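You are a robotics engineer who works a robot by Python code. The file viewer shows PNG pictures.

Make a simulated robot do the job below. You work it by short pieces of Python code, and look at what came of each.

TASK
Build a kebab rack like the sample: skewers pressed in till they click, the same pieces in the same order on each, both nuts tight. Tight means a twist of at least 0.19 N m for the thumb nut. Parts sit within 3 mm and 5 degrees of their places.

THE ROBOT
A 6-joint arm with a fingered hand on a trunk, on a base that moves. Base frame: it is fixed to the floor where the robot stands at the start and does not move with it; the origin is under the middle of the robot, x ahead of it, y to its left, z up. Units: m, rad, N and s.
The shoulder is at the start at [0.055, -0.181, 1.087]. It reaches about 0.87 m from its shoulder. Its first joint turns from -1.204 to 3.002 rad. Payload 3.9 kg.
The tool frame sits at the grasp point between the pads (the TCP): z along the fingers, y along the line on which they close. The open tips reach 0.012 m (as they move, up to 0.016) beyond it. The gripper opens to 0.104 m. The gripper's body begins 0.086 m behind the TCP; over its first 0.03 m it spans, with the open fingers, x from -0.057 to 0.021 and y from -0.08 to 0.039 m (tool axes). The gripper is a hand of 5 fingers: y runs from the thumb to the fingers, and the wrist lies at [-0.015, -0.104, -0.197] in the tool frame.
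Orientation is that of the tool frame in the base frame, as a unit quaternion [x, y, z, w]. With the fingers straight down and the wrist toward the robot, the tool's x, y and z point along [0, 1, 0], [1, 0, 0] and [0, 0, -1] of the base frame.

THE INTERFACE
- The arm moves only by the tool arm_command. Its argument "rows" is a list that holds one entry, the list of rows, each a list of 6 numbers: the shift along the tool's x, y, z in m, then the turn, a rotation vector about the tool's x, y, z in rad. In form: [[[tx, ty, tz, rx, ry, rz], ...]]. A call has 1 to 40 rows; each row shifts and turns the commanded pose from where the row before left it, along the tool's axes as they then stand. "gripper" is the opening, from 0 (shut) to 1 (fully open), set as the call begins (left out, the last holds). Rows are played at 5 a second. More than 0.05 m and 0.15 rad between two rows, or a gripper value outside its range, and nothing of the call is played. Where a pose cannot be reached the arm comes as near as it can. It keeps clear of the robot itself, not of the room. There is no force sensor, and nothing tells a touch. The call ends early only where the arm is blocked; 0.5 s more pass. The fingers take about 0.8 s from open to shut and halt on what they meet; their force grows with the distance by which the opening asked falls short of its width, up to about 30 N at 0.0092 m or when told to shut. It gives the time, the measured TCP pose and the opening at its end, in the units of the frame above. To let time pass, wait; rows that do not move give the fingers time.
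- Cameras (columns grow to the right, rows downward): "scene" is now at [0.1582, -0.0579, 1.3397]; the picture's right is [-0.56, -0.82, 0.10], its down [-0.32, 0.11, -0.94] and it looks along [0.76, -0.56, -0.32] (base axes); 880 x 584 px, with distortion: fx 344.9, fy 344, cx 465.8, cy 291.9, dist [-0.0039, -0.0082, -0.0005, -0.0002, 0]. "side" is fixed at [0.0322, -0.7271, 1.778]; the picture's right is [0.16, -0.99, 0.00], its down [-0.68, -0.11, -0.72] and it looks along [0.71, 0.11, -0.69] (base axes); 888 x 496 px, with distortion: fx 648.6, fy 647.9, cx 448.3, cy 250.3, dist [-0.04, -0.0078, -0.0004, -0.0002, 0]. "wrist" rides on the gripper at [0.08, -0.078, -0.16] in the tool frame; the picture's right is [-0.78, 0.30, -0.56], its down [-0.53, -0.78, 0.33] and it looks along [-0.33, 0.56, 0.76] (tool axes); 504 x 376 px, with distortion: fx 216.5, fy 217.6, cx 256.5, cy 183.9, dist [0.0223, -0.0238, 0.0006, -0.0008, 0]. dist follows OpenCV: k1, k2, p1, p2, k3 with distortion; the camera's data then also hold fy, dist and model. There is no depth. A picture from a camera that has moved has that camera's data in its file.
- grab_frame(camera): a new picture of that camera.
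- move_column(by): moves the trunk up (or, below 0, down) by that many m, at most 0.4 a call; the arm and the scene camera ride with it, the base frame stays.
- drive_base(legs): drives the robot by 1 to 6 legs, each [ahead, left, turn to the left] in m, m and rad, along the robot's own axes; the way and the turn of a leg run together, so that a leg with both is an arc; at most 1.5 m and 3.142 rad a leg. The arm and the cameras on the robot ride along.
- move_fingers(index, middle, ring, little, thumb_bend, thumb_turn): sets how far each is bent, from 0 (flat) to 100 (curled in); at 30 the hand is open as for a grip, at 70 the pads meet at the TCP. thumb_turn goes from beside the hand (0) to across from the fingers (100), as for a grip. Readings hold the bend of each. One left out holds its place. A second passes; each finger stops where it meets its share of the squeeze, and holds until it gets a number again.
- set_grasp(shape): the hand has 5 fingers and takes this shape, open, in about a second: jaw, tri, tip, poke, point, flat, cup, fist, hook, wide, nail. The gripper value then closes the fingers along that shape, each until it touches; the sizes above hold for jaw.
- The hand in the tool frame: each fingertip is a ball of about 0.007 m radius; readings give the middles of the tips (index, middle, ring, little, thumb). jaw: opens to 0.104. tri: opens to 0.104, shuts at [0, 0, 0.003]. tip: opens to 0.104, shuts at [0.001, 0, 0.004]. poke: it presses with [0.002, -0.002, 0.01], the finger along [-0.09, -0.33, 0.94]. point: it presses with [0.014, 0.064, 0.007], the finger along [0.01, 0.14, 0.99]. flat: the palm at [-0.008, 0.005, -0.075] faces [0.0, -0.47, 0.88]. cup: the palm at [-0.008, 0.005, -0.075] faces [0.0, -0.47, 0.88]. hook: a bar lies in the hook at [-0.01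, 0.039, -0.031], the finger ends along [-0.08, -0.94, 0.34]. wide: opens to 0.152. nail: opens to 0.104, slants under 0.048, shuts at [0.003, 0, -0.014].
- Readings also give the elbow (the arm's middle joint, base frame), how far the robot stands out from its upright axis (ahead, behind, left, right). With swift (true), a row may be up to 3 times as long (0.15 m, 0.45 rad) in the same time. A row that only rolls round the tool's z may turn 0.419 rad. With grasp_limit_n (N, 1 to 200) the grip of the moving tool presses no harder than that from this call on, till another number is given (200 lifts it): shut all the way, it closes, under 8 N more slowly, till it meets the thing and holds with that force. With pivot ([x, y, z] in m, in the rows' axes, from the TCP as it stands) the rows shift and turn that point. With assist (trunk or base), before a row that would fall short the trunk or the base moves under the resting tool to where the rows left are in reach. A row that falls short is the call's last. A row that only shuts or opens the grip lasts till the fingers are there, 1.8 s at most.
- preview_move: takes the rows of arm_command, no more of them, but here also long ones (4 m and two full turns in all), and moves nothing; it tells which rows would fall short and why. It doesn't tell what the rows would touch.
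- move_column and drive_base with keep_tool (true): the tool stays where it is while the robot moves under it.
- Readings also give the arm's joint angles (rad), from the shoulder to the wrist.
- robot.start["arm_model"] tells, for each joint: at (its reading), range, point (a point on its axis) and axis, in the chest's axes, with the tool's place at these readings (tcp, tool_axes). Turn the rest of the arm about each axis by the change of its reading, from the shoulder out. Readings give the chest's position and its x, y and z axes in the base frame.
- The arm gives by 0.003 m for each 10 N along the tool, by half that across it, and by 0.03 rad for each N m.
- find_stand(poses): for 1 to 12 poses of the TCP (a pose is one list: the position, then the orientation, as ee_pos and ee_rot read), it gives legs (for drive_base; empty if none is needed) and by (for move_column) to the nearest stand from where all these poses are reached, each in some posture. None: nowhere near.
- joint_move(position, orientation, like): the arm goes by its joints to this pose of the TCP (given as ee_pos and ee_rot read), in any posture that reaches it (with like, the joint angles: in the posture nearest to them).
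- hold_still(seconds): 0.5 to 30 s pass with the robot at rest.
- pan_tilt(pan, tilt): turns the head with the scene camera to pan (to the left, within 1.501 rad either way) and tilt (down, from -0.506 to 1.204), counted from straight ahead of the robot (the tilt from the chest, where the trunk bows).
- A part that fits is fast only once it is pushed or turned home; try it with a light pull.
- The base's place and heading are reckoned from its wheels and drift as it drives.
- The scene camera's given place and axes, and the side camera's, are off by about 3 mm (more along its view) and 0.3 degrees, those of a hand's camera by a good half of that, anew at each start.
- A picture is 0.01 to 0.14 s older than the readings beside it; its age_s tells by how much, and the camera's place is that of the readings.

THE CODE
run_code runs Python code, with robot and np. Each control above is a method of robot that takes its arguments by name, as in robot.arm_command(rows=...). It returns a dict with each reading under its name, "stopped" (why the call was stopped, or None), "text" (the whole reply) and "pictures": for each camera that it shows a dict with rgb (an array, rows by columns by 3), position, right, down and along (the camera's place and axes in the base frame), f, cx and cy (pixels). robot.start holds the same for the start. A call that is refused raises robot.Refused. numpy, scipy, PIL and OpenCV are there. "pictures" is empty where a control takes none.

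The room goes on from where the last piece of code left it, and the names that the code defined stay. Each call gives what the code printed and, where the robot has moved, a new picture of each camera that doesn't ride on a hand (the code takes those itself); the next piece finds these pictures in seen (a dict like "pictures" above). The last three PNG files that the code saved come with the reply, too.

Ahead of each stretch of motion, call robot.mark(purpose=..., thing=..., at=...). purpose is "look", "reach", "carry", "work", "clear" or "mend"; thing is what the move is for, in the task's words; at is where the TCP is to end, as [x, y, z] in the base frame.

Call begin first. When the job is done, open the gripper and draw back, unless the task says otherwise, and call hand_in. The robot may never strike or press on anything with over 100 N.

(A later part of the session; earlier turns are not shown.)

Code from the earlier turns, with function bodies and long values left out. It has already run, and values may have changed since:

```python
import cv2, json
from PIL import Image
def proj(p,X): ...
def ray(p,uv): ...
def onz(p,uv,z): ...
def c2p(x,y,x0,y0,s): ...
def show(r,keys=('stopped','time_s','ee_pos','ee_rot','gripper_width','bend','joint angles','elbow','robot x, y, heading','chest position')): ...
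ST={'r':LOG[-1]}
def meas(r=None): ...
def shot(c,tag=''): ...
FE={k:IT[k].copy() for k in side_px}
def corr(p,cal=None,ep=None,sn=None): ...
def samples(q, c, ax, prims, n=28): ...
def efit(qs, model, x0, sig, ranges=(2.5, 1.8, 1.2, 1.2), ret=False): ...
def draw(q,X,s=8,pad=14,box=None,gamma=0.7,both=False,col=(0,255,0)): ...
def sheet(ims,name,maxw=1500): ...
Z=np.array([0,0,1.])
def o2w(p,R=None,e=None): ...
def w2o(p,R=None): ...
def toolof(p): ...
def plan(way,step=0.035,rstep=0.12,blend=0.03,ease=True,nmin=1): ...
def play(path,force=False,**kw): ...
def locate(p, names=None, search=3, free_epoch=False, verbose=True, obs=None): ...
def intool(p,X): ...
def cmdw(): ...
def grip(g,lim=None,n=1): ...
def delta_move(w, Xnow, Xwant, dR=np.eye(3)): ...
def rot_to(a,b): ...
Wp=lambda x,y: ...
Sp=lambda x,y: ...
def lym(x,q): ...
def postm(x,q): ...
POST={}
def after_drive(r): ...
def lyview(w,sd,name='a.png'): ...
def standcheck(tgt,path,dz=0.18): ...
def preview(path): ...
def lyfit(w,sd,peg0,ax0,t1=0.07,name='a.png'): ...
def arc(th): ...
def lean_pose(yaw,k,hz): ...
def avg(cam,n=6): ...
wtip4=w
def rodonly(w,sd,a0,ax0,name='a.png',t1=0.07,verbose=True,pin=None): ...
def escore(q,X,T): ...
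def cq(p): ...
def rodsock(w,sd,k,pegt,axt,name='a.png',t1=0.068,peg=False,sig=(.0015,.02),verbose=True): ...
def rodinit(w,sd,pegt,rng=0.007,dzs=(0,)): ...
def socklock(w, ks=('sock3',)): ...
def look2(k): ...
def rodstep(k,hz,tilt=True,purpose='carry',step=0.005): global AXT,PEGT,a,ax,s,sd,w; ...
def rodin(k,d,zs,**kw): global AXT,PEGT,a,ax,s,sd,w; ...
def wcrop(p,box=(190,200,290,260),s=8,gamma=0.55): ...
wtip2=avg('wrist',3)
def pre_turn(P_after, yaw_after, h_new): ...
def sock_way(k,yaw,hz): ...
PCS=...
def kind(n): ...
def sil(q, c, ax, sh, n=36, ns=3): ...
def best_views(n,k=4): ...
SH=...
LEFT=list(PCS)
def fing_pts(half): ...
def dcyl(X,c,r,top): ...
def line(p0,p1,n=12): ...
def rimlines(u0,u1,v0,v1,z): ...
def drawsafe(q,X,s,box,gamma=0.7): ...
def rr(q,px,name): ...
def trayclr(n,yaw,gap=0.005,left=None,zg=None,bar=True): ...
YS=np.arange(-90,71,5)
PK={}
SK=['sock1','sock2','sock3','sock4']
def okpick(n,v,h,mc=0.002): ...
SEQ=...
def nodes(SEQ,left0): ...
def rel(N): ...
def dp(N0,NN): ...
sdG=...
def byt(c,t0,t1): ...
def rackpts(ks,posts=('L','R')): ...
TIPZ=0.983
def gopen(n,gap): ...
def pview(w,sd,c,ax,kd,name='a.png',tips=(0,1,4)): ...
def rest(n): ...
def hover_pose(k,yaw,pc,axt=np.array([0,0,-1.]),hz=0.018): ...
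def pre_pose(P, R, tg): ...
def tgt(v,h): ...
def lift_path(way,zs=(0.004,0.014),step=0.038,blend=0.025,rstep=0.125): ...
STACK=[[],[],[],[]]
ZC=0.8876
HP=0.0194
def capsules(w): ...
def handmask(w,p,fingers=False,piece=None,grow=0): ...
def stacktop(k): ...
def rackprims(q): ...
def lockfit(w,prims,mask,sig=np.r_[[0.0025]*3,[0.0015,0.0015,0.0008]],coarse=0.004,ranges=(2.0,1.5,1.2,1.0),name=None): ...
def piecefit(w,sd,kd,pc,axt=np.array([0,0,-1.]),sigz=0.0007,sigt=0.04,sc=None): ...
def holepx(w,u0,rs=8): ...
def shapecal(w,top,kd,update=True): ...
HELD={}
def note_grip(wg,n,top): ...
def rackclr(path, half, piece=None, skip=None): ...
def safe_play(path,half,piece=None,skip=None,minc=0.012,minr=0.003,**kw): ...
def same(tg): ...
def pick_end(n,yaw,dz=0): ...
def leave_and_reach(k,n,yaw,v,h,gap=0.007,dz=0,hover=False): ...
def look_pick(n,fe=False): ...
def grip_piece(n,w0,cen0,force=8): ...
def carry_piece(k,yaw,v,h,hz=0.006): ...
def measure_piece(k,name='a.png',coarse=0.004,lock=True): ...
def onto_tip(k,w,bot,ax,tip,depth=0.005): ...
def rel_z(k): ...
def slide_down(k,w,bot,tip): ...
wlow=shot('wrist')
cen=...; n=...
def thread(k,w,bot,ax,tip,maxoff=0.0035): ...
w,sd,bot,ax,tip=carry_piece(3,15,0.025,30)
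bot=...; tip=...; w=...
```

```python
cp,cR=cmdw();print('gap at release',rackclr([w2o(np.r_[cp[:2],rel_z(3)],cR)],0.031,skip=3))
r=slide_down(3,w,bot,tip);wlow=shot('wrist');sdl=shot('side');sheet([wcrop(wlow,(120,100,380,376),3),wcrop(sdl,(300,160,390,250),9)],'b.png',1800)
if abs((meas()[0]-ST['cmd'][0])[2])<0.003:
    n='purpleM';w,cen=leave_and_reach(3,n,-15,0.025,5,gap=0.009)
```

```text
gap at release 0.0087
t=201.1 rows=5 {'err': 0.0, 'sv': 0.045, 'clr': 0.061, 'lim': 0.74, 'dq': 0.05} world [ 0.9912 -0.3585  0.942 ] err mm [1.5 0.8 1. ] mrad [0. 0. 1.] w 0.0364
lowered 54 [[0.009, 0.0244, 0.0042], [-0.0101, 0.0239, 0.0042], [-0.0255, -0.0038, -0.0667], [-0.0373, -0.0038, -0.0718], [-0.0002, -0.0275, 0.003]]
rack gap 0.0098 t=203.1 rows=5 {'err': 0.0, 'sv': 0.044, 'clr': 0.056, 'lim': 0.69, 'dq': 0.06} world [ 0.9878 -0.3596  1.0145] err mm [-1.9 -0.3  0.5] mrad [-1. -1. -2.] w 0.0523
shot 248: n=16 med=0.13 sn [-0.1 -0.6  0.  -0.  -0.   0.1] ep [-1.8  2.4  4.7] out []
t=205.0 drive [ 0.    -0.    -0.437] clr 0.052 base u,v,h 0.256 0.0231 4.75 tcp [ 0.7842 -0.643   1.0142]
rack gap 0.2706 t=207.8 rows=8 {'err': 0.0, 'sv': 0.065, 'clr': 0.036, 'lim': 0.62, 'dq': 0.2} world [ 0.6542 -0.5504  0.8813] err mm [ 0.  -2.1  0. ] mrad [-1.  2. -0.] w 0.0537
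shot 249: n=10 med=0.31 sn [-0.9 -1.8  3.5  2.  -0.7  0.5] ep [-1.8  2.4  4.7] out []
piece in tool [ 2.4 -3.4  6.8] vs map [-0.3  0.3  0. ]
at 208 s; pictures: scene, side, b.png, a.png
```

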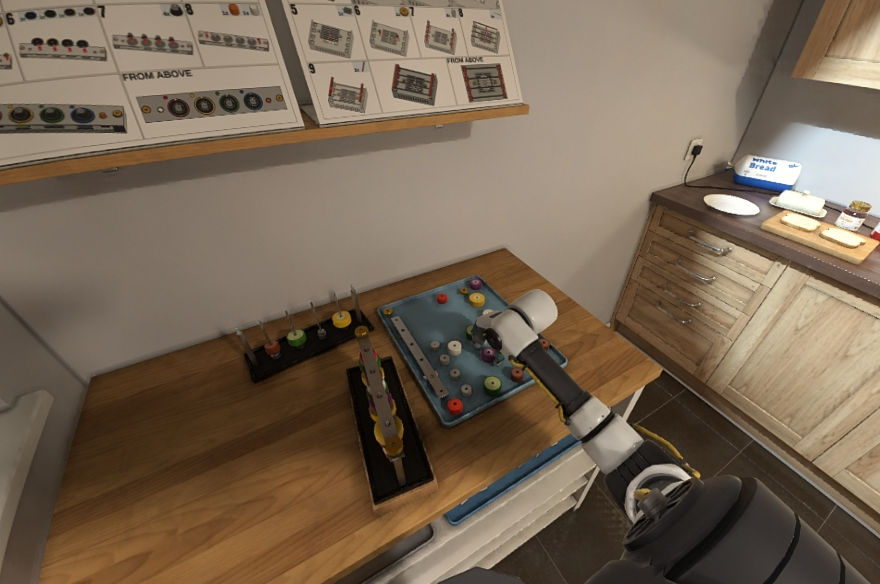

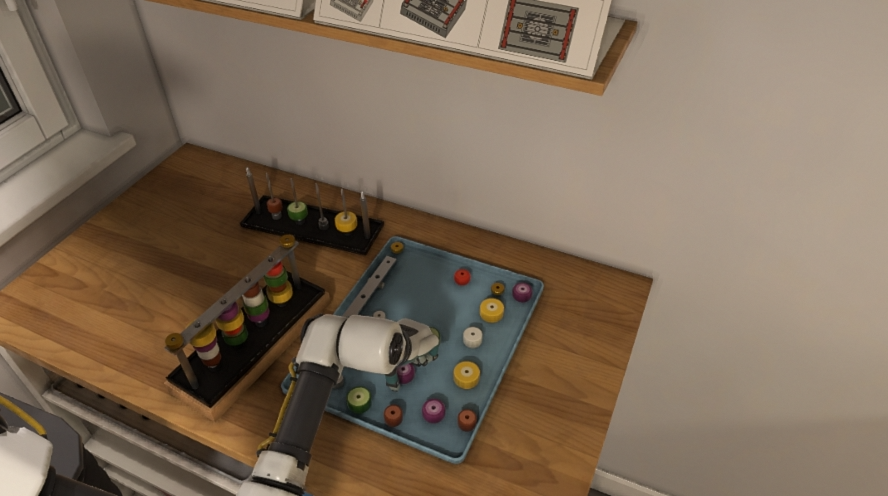

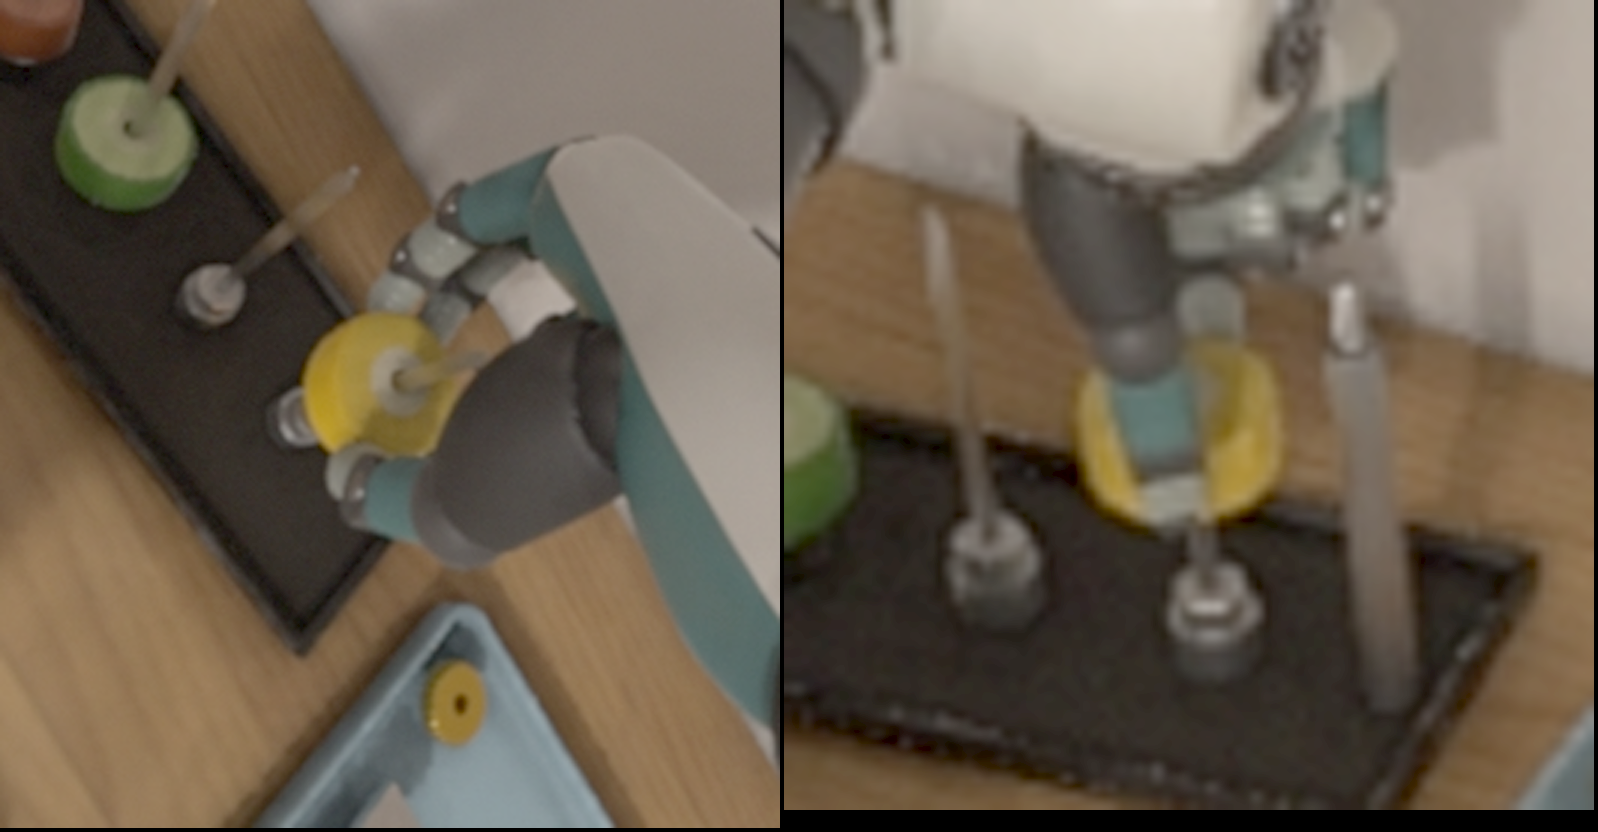

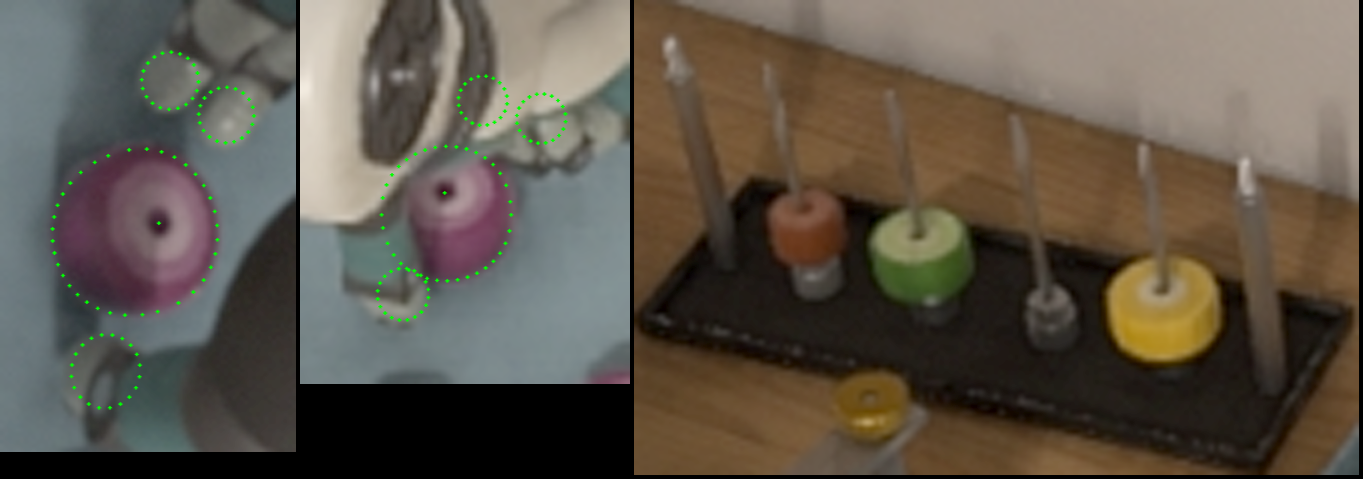

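```python
def grip_piece(n,w0,cen0,force=8,zt=None,thr=0.0018):
    e=intool(w0,cen0)-np.array([0.0003,-0.0015,0]);zt=zt or (0.0048 if kind(n) in('red','purple') else None)
    e[2]=(e[2]-zt) if zt else 0;e[:2]=np.where(np.abs(e[:2])>thr,e[:2],0);e[2]=e[2] if abs(e[2])>0.0012 else 0;cp,cR=cmdw()
    robot.mark(purpose='reach',thing=kind(n)+' piece',at=[float(a_) for a_ in w2o(cp+cR@e)])
    if np.abs(e).max()>0:
        r=play([w2o(cp+cR@e,cR)]*5,gripper=0,grasp_limit_n=force)
        if r['gripper_width']>2*SH[kind(n)][0]-0.002: r=grip(0,force)
    else: r=grip(0,force)
    wg=avg('wrist',2);locate(wg,[k for k in FE if 'sock' not in k and k!=n],verbose=False)
    top=FE[n].copy();note_grip(wg,n,top);z0=intool(w0,cen0+[0,0,0.0097])[2]-e[2];z1=HELD['top'][2]
    tp,tR=toolof(wg);o,d=ray(corr(wg),HELD['uh']);o=(o-tp)@tR;d=d@tR;HELD['top']=o+d*((0.4*z0+0.6*z1)-o[2])/d[2]
    HELD['ax']=(HELD['ax']+Z@toolof(w0)[1])/2;HELD['ax']/=np.linalg.norm(HELD['ax']);HELD['width']=r['gripper_width'];HELD['wg']=wg;rest(n)
    print('z before/after',round(z0*1e3,1),round(z1*1e3,1),'top',(HELD['top']*1e3).round(1),'width',r['gripper_width']);return r
r=grip_piece(n,w,cen)
w,sd,bot,ax,tip=carry_piece(2,10,0.025,30)
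ok=False
if np.linalg.norm(HELD['du'])<1.0: ok,w,bot,tip=thread(2,w,bot,ax,tip)
```

```text
t=209.3 rows=5 {'err': 0.0, 'sv': 0.085, 'clr': 0.034, 'lim': 0.79, 'dq': 0.01} world [ 0.653  -0.5462  0.879 ] err mm [ 0.1 -0.4 -0.2] mrad [-1.  2. -0.] w 0.0301
grip: top in tool [-0.3 -2.5 -5.6] moved [-1.3 -0.1  0. ]
z before/after -4.9 -5.6 top [-0.4 -2.4 -5.3] width 0.0301
rack gap 0.2247 t=212.4 rows=10 {'err': 0.0, 'sv': 0.061, 'clr': 0.038, 'lim': 0.59, 'dq': 0.19} world [ 0.8193 -0.5981  1.0142] err mm [-0.1  1.  -0.9] mrad [-2. -1. -0.] w 0.0297
shot 252: n=10 med=0.20 sn [ 0.  -0.1  0.  -0.  -0.   0.1] ep [-1.2  0.8 -0.4] out ['whiteL', 'cup3']
t=214.0 drive [ 0.    -0.     0.441] clr 0.052 base u,v,h 0.257 0.0219 30.13 tcp [ 1.0016 -0.3081  1.0145]
width 0.0296 0.0301
lock [-1.8 -2.1 -0.5  0.7  1.2  2.5] n 154 mad 0.41
bottom hole - tip [ 2.85 -3.56 18.97] axis [-0.002  0.004  1.   ] | hole px moved [ 0.29 -0.3 ] | side: left,up [-0.3 -2.5] lower by 0.98
t=214.8 rows=4 {'err': 0.0, 'sv': 0.064, 'clr': 0.046, 'lim': 0.7, 'dq': 0.02} world [ 0.9968 -0.3039  1.0004] err mm [-2.   0.5  0.4] mrad [0. 0. 0.] w 0.0296
lock [-0.2 -0.6 -1.2 -0.1  0.   1.7] n 140 mad 0.44
bottom hole - tip [-0.92  0.12  4.65] axis [-0.004 -0.     1.   ] | hole px moved [ 0.29 -0.31] | side: left,up [ 0.  -1.4] lower by 0.47
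t=215.9 rows=4 {'err': 0.0, 'sv': 0.064, 'clr': 0.045, 'lim': 0.72, 'dq': 0.04} world [ 0.9991 -0.3048  0.9897] err mm [ 0.  -0.3 -0.7] mrad [ 2. -1.  0.] w 0.0296
lock [-1.2 -1.3 -1.3 -0.2  0.5  3. ] n 148 mad 0.38
bottom hole - tip [ 0.51 -0.34 -5.32] axis [-0.003 -0.002  1.   ] | hole px moved [ 0.31 -0.3 ] | side: left,up [-0.9 -2.4] lower by 1.0
threaded dz lag -0.7
at 216 s; pictures: scene, side, a.png
```

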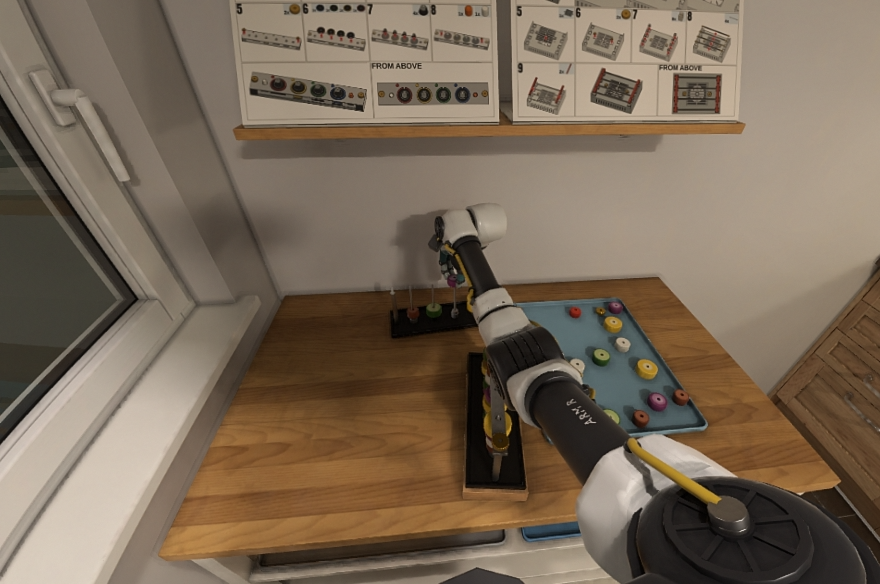

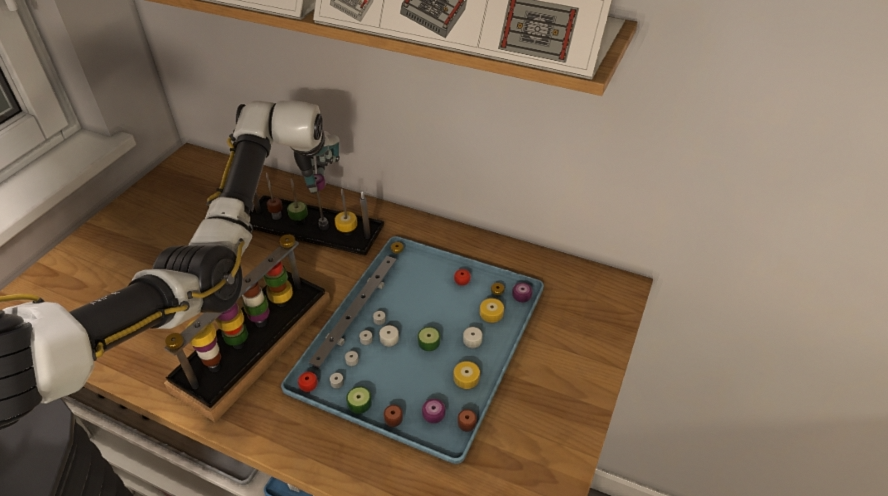

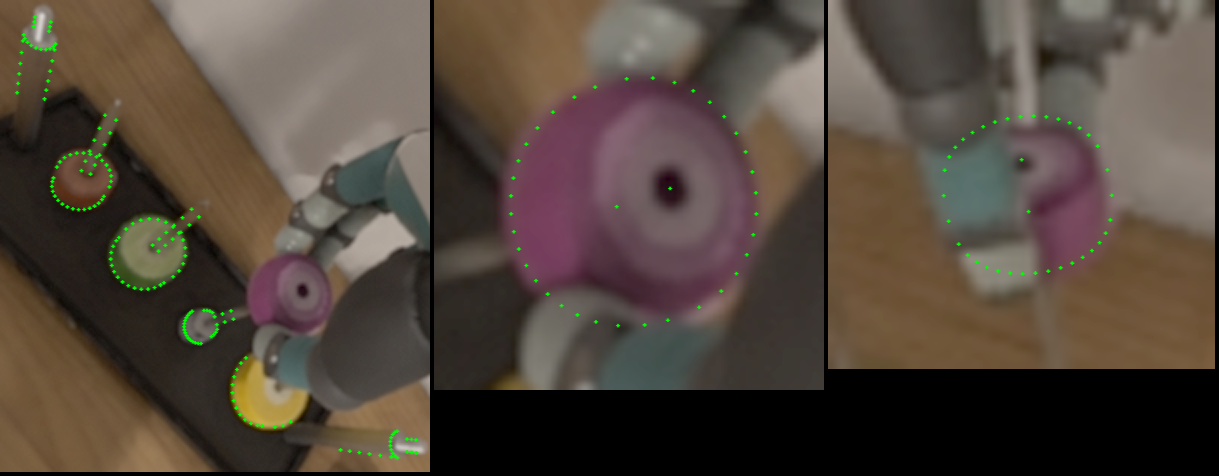

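```python
def stackfit(ps,ks,name='c.png'):
    ims=[]
    for k in ks:
        kd=STACK[k][-1];sh=SH[kd];c0=np.r_[FE[SK[k]][:2],stacktop(k)-HP/2];qs=[corr(p) for p in ps]
        def m(x,q):
            h=x[3];return sil(q,x[:3],Z,[x[4],h,sh[2],h*.98 if kd in('red','purple') else sh[3]],n=40)
        x,s_=efit(qs,m,np.r_[c0,sh[1],sh[0]],[.0005,.0005,.002,.001,.0005],ranges=(2,1.5,1.2,1))
        print(k,kd,'off',((x[:2]-c0[:2])*1e3).round(1),'bottom,top',round(x[2]-x[3],4),round(x[2]+x[3],4),'R',round(x[4]*1e3,1),(s_*1e3).round(2))
        ims+=[draw(q,m(x,q)[0],8,5,both=True,gamma=0.6) for q in qs]
    sheet(ims,name,1800)
sdx=avg('side',8);stackfit([sdx],(0,1,3))
```

```text
0 brown off [ 0.  -0.1] bottom,top 0.8882 0.9063 R 15.0 [0.44 0.29 0.47 0.37 0.24]
1 green off [-0.4  0.8] bottom,top 0.8874 0.9066 R 19.9 [0.45 0.27 0.45 0.32 0.21]
3 yellow off [-0.5  1.2] bottom,top 0.8875 0.9067 R 22.4 [0.46 0.22 0.46 0.28 0.19]
at 216 s; pictures: c.png
```

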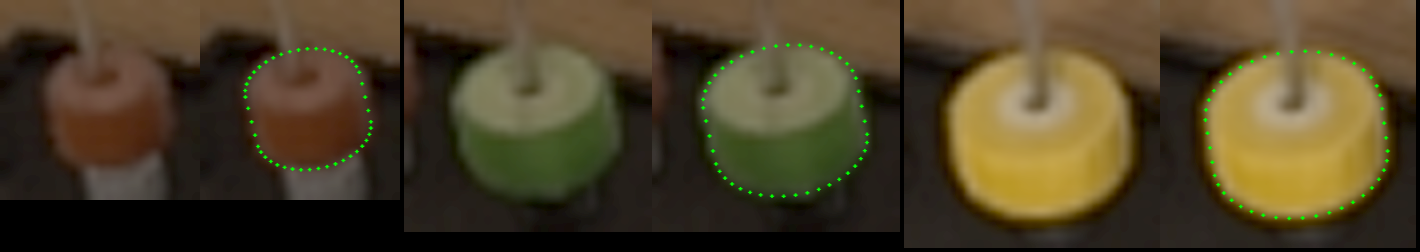

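```python
RC=(FE['sock1']+FE['sock2']+FE['sock3']+FE['sock4'])/4;RC[2]=0;RA=FE['sock1']-FE['sock4'];RA[2]=0;RA/=np.linalg.norm(RA);RB=np.cross(RA,Z)  # RA: to the left, RB: away from the robot
print(RC,RA,RB)
def outline(q,x,n=(16,6)):
    Lp,Lm,Wp,Wm,zt,zb=x;cam=q['position']-RC;P=[];T=[]
    for nrm,off,al,e0,e1,m in((RB,Wp,RA,-Lm,Lp,n[0]),(-RB,Wm,RA,-Lm,Lp,n[0]),(RA,Lp,RB,-Wm,Wp,n[1]),(-RA,Lm,RB,-Wm,Wp,n[1])):
        z=zb if cam@nrm>off+0.004 else zt
        t=np.linspace(e0+0.012,e1-0.012,m)[:,None];P.append(RC+nrm*off+al*t+Z*z);T.append(np.tile(al,(m,1)))
    return np.vstack(P),np.vstack(T)
q=corr(sdG);cs=[onz(q,c2p(x,y,235,155,9),0.870) for x,y in((50,612),(262,368))];print([((c_-RC)@RA,(c_-RC)@RB) for c_ in cs])
wl=[byt('wrist',173,173.5)[-1],byt('wrist',174,174.5)[-1],byt('wrist',175,175.5)[-1],byt('wrist',176.5,177.5)[-1],wtip2,wtip4]
qs=[]
for p in wl:
    q=corr(p);q['mask']=handmask(p,p,True,(toolof(p)[0],Z,[0.024,0.015,.001,.001]));qs.append(q)
x,s_=efit(qs,lambda x,q:outline(q,x),[0.148,0.148,0.049,0.049,0.870,0.862],[.003]*4+[.002,.002],ranges=(4,3,2,1.5,1.2));print(x,s_);OUTL=x
sheet([drawsafe(q,outline(q,x)[0],3,(60,60,330,376),0.6) for q in (qs[1],qs[3])],'c.png',1800)
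```

```text
[ 1.0022 -0.2778  0.    ] [0.1595 0.9872 0.    ] [ 0.9872 -0.1595  0.    ]
[(np.float64(0.14549463220817901), np.float64(-0.04603244090382388)), (np.float64(0.14350784111420475), np.float64(0.05006222145720054))]
[0.1447 0.1463 0.051  0.0483 0.8709 0.8585] [0.0002 0.0005 0.0004 0.0003 0.0007 0.0015]
at 216 s; pictures: c.png
```

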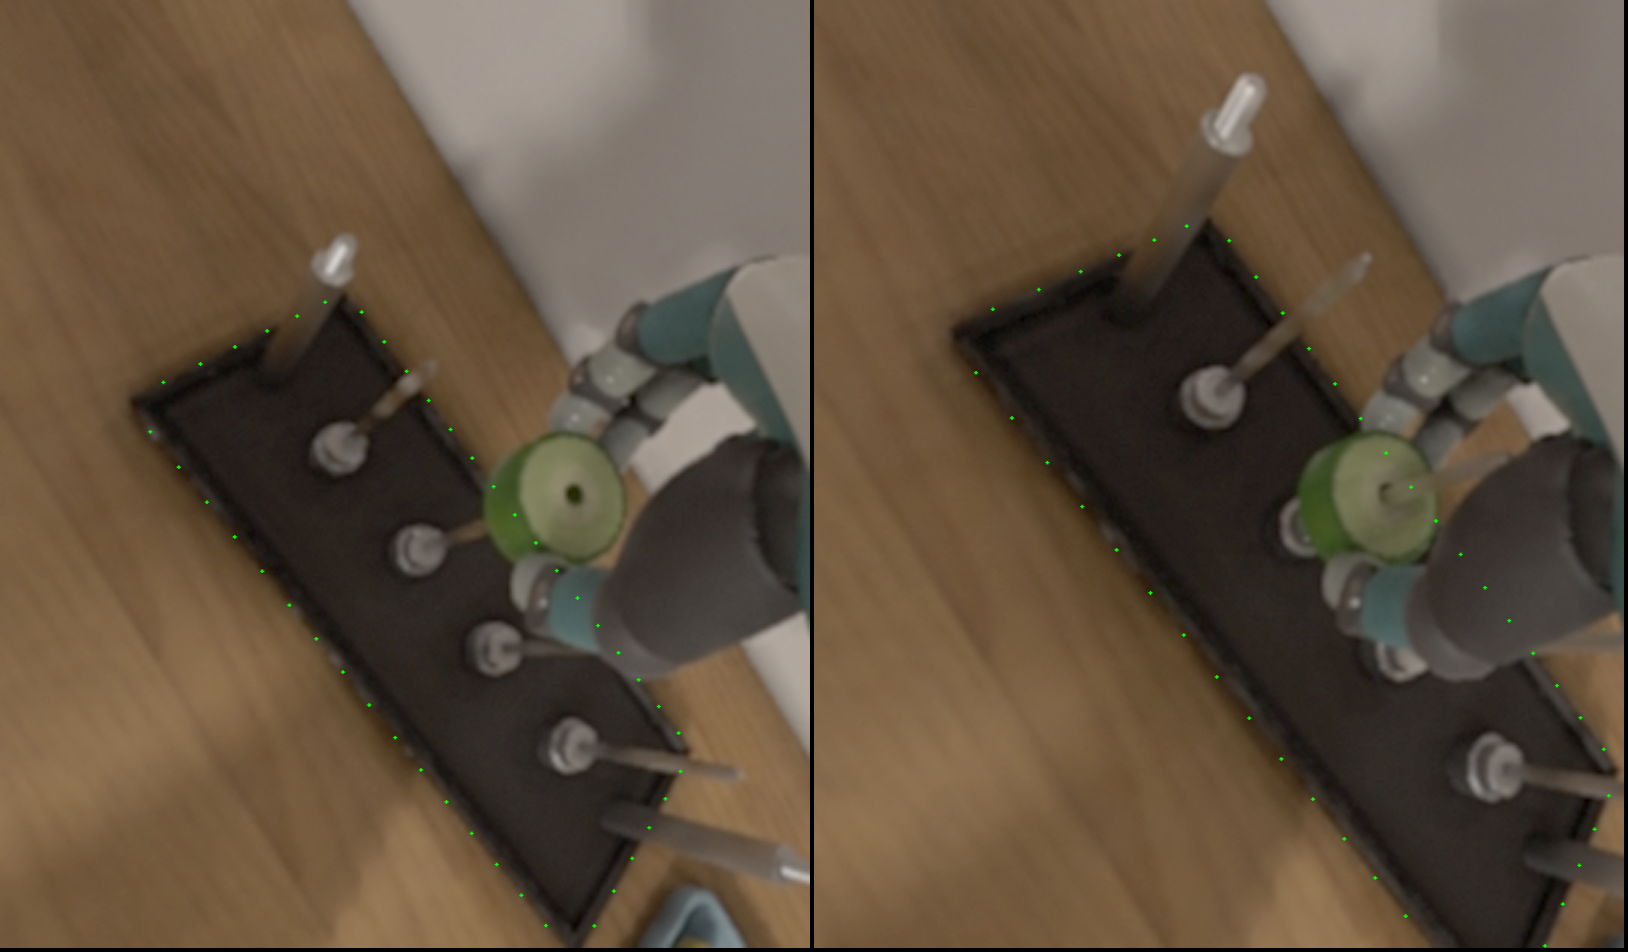

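```python
HP=0.0193
def stackmask(q,grow=2):
    M=np.zeros(q['rgb'].shape[:2],np.uint8)
    for k in range(4):
        for j,kd in enumerate(STACK[k]):
            uv=proj(q,sil(q,np.r_[FE[SK[k]][:2],ZC+HP*(j+.5)],Z,SH[kd])[0])
            if np.abs(uv).max()<2000: cv2.fillConvexPoly(M,cv2.convexHull(uv.round().astype(np.int32)),1)
    return cv2.dilate(M,np.ones((2*grow+1,2*grow+1),np.uint8))>0
def keep(q,PT,M):
    uv=proj(q,PT[0]);H,W=M.shape;ok=(uv[:,0]>1)&(uv[:,0]<W-2)&(uv[:,1]>1)&(uv[:,1]<H-2)&((PT[0]-q['position'])@q['along']>0.03);ok[ok]=~M[uv[ok,1].round().astype(int),uv[ok,0].round().astype(int)];return PT[0][ok],PT[1][ok]
def rackprims(q):
    M=stackmask(q,3);A=[keep(q,outline(q,OUTL,(24,8)),M)]
    for k in range(4):
        c=FE[SK[k]];z0=stacktop(k)-c[2]
        if not STACK[k]: A.append(keep(q,samples(q,c,Z,[('c',0,0.0108,(-75,75))],n=40),M))
        else:
            sh=list(SH[STACK[k][-1]]);sh[0]+=0.0005;A.append(sil(q,c+[0,0,z0-HP/2],Z,sh,n=8,ns=0))
        z1=z0+(0.016 if not STACK[k] else 0.005)
        if z1<0.092: A.append(samples(q,c,Z,[('s',z1,0.095,0.0024,max(2,int((0.095-z1)/0.008)))]))
    for p in 'LR':
        A.append(keep(q,samples(q,np.r_[POST[p][:2],0],Z,[('s',0.925,0.967,0.006,7)]),M));A.append(samples(q,np.r_[POST[p][:2],0],Z,[('s',0.978,0.984,0.0028,4),('c',0.9722,0.006,(-80,80))],n=28))
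    return np.vstack([a_[0] for a_ in A]),np.vstack([a_[1] for a_ in A])
w,sd,bot,ax,tip=measure_piece(2,name='c.png')
r=slide_down(2,w,bot,tip)
NN=nodes(SEQ[4:],LEFT);tot,sel=dp(np.array([[0.025,30,10,0.998,-0.305,0,0]]),NN)
for (n,k),a_,b_ in zip(SEQ[4:],sel[::2],sel[1::2]): print(f'{n:8s} pick v{a_[0]:6.3f} h{a_[1]:4.0f} yaw{a_[2]:4.0f} clr{a_[6]*1e3:4.0f} -> S{k+1} v{b_[0]:6.3f} h{b_[1]:4.0f} yaw{b_[2]:4.0f} q{b_[6]:.2f}')
for n in('whiteR','greenM','yellowF','whiteL','redF'): print(n,[(int(y),round(float(q_),2)) for y,q_ in zip(YS,PK[(0.025,30)][PCS.index(n)]) if q_>0.7])
```

```text
lock [-1.4  0.2 -2.   0.   0.6  2.7] n 161 mad 0.34
bottom hole - tip [ 0.45 -0.3  -5.81] axis [-0.001 -0.001  1.   ] | hole px moved [ 0.3 -0.3] | side: left,up [-1. -2.] lower by 1.0
t=217.6 rows=6 {'err': 0.0, 'sv': 0.053, 'clr': 0.031, 'lim': 0.75, 'dq': 0.05} world [ 0.9993 -0.3036  0.9157] err mm [ 0.5  0.7 -1.4] mrad [ 2. -1.  0.] w 0.0296
lowered 73 [[0.0089, 0.0201, 0.0038], [-0.0093, 0.0226, 0.0043], [-0.0252, -0.0056, -0.0653], [-0.0369, -0.0044, -0.0707], [0.0001, -0.0246, 0.0025]]
whiteR   pick v 0.025 h  30 yaw -70 clr  12 -> S1 v 0.025 h  30 yaw   5 q1.27
redF     pick v 0.025 h  30 yaw -35 clr  10 -> S2 v 0.025 h  30 yaw  15 q1.26
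greenM   pick v 0.025 h   0 yaw -15 clr  43 -> S3 v 0.025 h  30 yaw  15 q1.24
brownN   pick v 0.025 h   5 yaw  35 clr   4 -> S4 v-0.000 h  35 yaw  20 q1.23
purpleN  pick v-0.000 h   0 yaw -15 clr  17 -> S1 v-0.025 h  40 yaw  25 q1.32
yellowF  pick v-0.025 h  30 yaw -40 clr   5 -> S2 v-0.025 h  30 yaw   5 q1.10
whiteL   pick v-0.025 h  30 yaw -40 clr   5 -> S3 v-0.025 h  30 yaw   5 q1.30
greenN   pick v-0.075 h  30 yaw -70 clr   5 -> S4 v-0.075 h  30 yaw  10 q1.01
yellowN  pick v-0.050 h   0 yaw -20 clr  30 -> S1 v-0.025 h  40 yaw  25 q1.32
brownR   pick v-0.025 h  -5 yaw  -5 clr   3 -> S3 v-0.050 h  35 yaw  20 q1.23
redN     pick v-0.075 h  20 yaw  35 clr   0 -> S4 v-0.100 h  40 yaw  15 q1.52
purpleF  pick v-0.100 h  40 yaw -50 clr   0 -> S2 v-0.100 h  40 yaw   5 q1.29
whiteR [(-90, 1.27), (-85, 1.24), (-80, 1.18), (-75, 1.11), (-70, 1.01), (-65, 0.89), (-60, 0.74)]
greenM [(-90, 1.3), (-85, 1.23), (-80, 1.13), (-75, 1.01), (-70, 0.86), (50, 0.74), (55, 0.75), (60, 0.73)]
yellowF [(-85, 0.8), (-80, 0.95), (-75, 1.05), (-70, 1.13), (-65, 1.17), (-60, 1.2), (-55, 1.2), (-50, 1.19), (-45, 1.16), (-40, 1.12), (-35, 1.08), (-30, 1.02), (-25, 0.96), (-20, 0.89), (-15, 0.81)]
whiteL [(-85, 0.88), (-80, 1.15), (-75, 1.29), (-70, 1.2), (-65, 1.08), (-60, 0.93), (-55, 0.74), (60, 0.75), (65, 0.85), (70, 0.91)]
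redF [(-60, 0.81), (-55, 0.93), (-50, 1.0), (-45, 1.04), (-40, 1.05), (-35, 1.03), (-30, 0.99), (-25, 0.92), (-20, 0.83)]
at 218 s; pictures: scene, side, c.png
```

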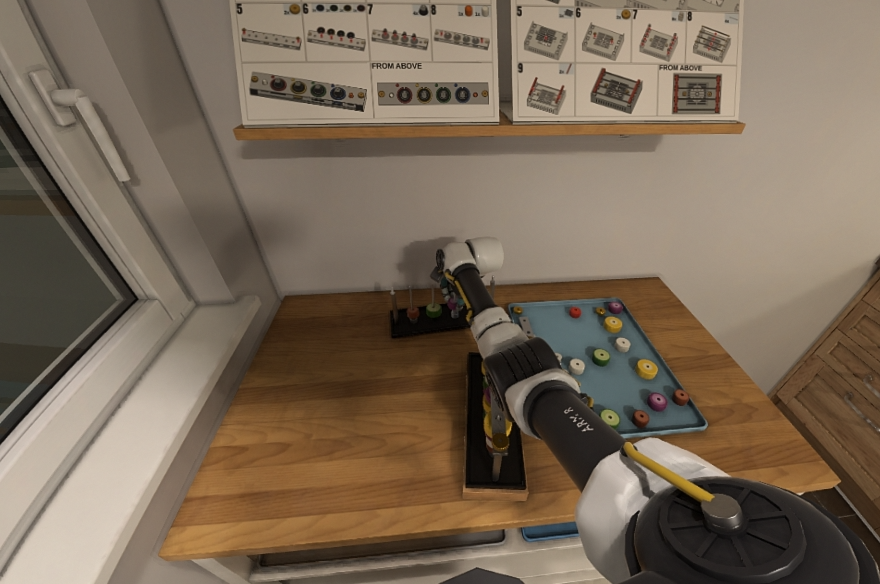

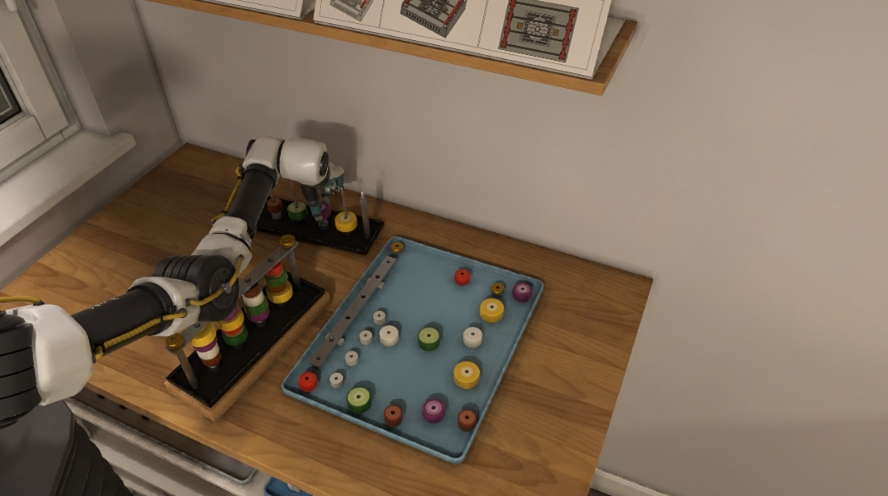

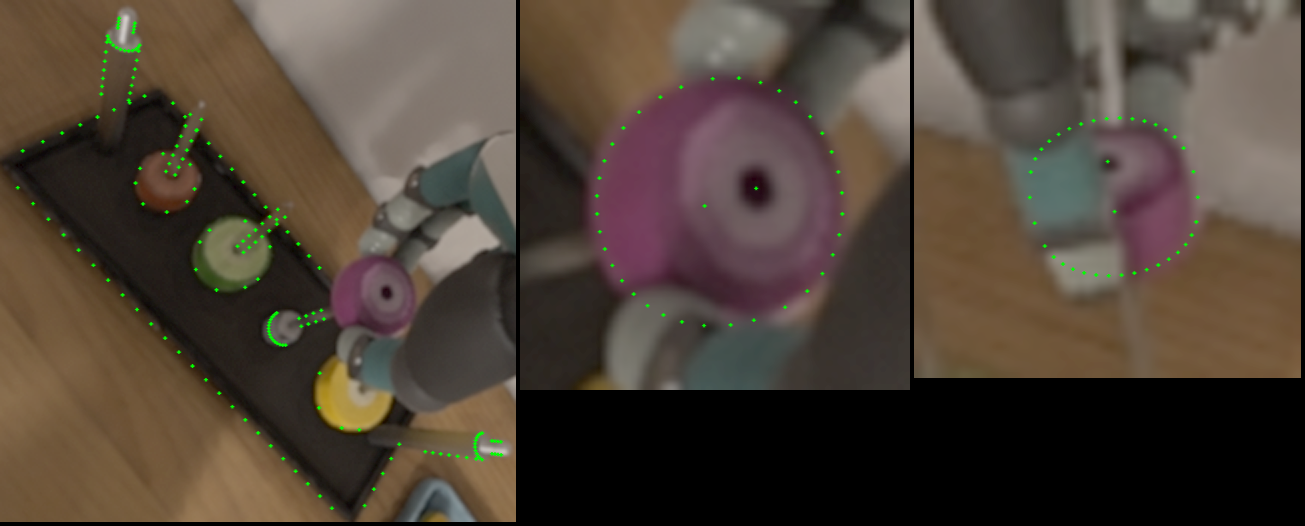

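```python
lockfit.__defaults__=(np.r_[[0.002]*3,[0.0015,0.0015,0.0003]],)+lockfit.__defaults__[1:]
def slide_down(k,w,bot,tip):
    cp,cR=cmdw();d=np.r_[(tip-bot)[:2]*0.7,0];D=(cp[2]+toolof(w)[0][2])/2-rel_z(k)
    fs=(0.08,0.23,0.45,0.7,0.9,1) if D>0.055 else (0.1,0.33,0.65,0.9,1) if D>0.035 else (0.15,0.5,0.85,1)
    path=[w2o(cp+d-[0,0,D*f],cR) for f in fs];r=play(path);print('lowered',round(D*1e3),r['fingertips'])
    return r
n='whiteR';w,cen=leave_and_reach(2,n,-70,0.025,30,gap=0.009)
```

```text
rack gap 0.0105 t=223.3 rows=18 {'err': 0.0, 'sv': 0.025, 'clr': 0.031, 'lim': 0.62, 'dq': 0.19} world [ 0.7441 -0.6535  0.8831] err mm [-1.8 -0.3  1.7] mrad [-1. -6. -2.] w 0.0511
shot 262: n=5 med=0.18 sn [0.4 0.9 1.6 0.5 1.1 1.2] ep [-1.2  0.8 -0.4] out []
piece in tool [1.9 1.3 8. ] vs map [0.2 0.1 0. ]
at 223 s; pictures: scene, side, a.png
```

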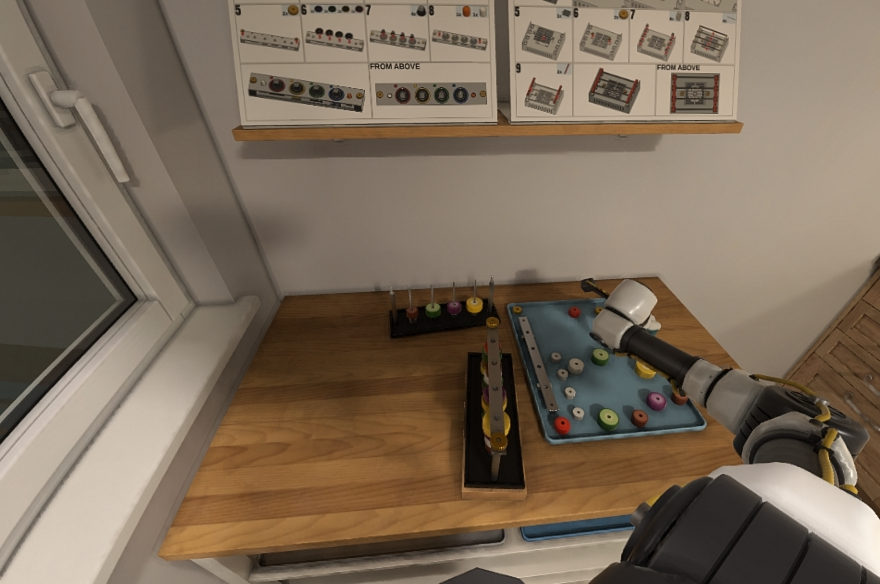

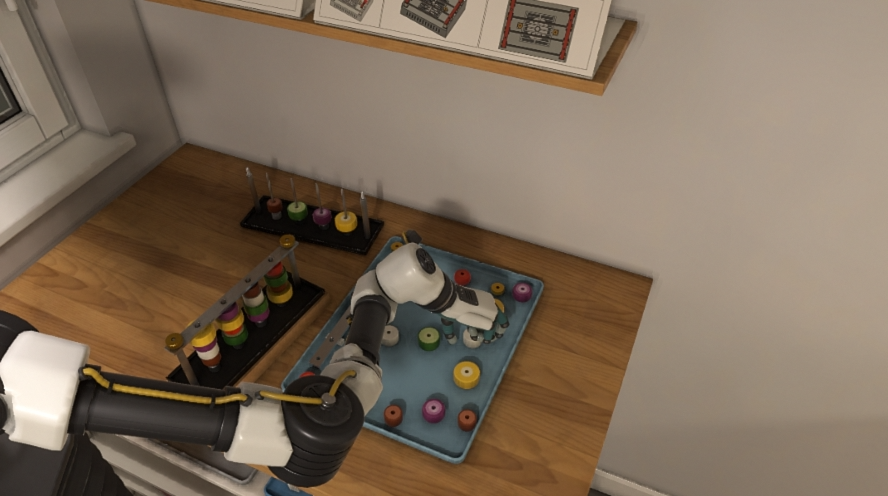

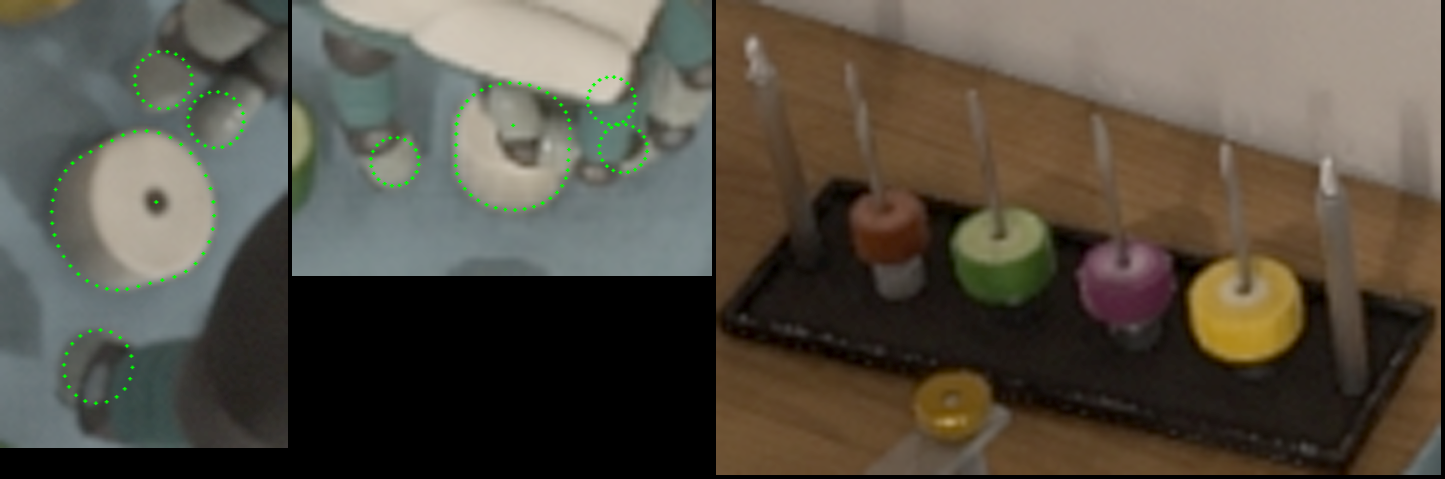

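```python
r=grip_piece(n,w,cen,zt=0.006)
w,sd,bot,ax,tip=carry_piece(0,5,0.025,30)
ok=False
if np.linalg.norm(HELD['du'])<1.0: ok,w,bot,tip=thread(0,w,bot,ax,tip)
```

```text
t=224.8 rows=5 {'err': 0.0, 'sv': 0.045, 'clr': 0.034, 'lim': 0.78, 'dq': 0.07} world [ 0.7449 -0.6547  0.8802] err mm [-2.   1.2  0.8] mrad [-1. -4. -2.] w 0.0229
grip: top in tool [ 0.8 -4.  -4.1] moved [-1.6  2.4  0. ]
z before/after -3.7 -4.1 top [ 0.7 -3.9 -4. ] width 0.0229
Traceback (most recent call last):
  File "code162", line 2, in <module>
    w,sd,bot,ax,tip=carry_piece(0,5,0.025,30)
                    ~~~~~~~~~~~^^^^^^^^^^^^^^
  File "code152", line 16, in carry_piece
    r=safe_play(path,Rp+0.007,Rp,minr=0.002)
  File "code151", line 17, in safe_play
    if ck['clr']<minc or rc<minr or ck['err']>6e-4 or ck['sv']<0.022: raise RuntimeError(f'unsafe {ck} rack {rc}')
                                                                      ^^^^^^^^^^^^^^^^^^^^^^^^^^^^^^^^^^^^^^^^^^^^
RuntimeError: unsafe {'err': 0.0, 'sv': 0.021, 'clr': 0.029, 'lim': 0.55, 'dq': 0.19} rack 0.0078
at 225 s; pictures: scene, side
```

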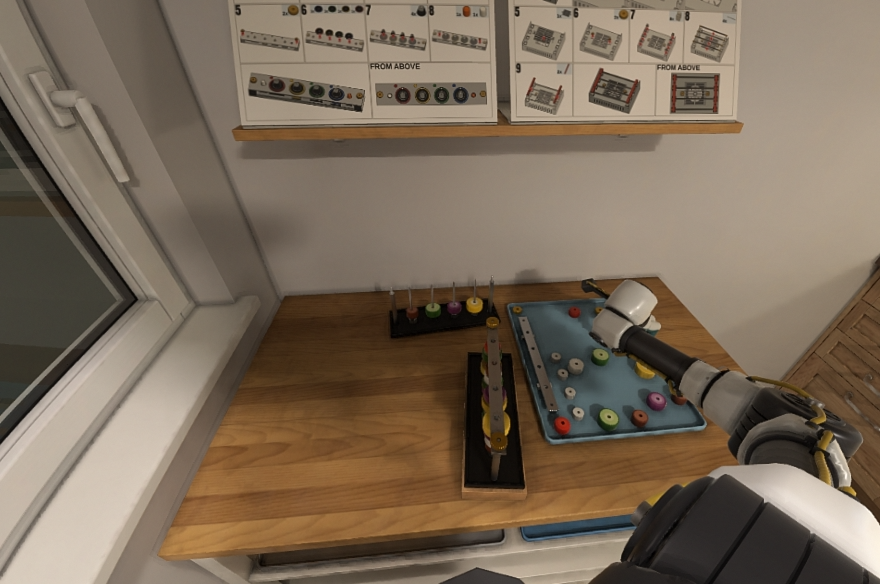

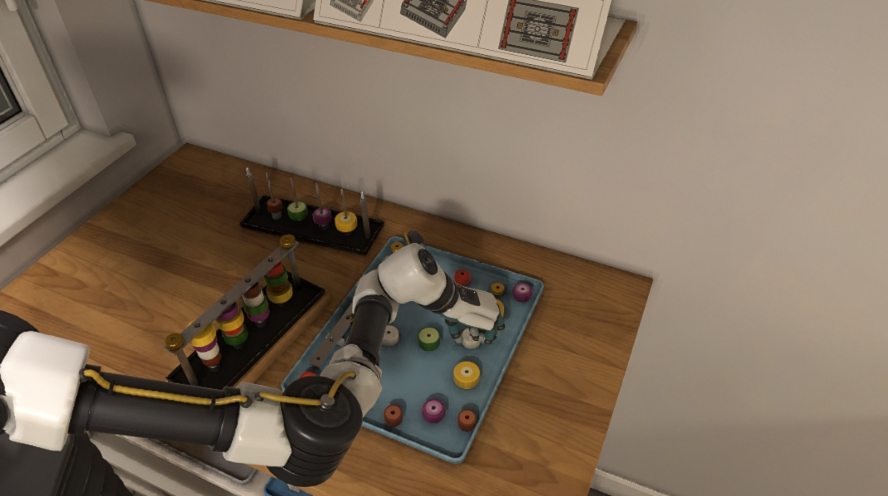

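```python
show(ST['r'],('bend','fingertips','gripper_width'));w=avg('wrist',3);locate(w,[k for k in FE if 'sock' not in k]);sd=avg('side',3);tp,tR=toolof(w)
print(holepx(w,HELD['uh'],5),HELD['uh'])
pview(w,sd,tp+tR@(HELD['top']-HELD['ax']*0.0097),Z,'white')
```

```text
bend: [62.0, 62.0, 96.0, 97.0, 58.0, 100.0]; fingertips: [[0.0092, 0.0163, 0.0045], [-0.0086, 0.0167, 0.0055], [-0.0254, -0.0064, -0.0556], [-0.036, -0.0084, -0.063], [0.0001, -0.0244, 0.0036]]; gripper_width: 0.0229
shot 265: n=4 med=0.18 sn [1.5 0.2 0.  0.  1.5 0.6] ep [-1.2  0.8 -0.4] out ['yellowF']
[252.1788 227.5038] [252.1797 227.4966]
at 225 s; pictures: a.png
```

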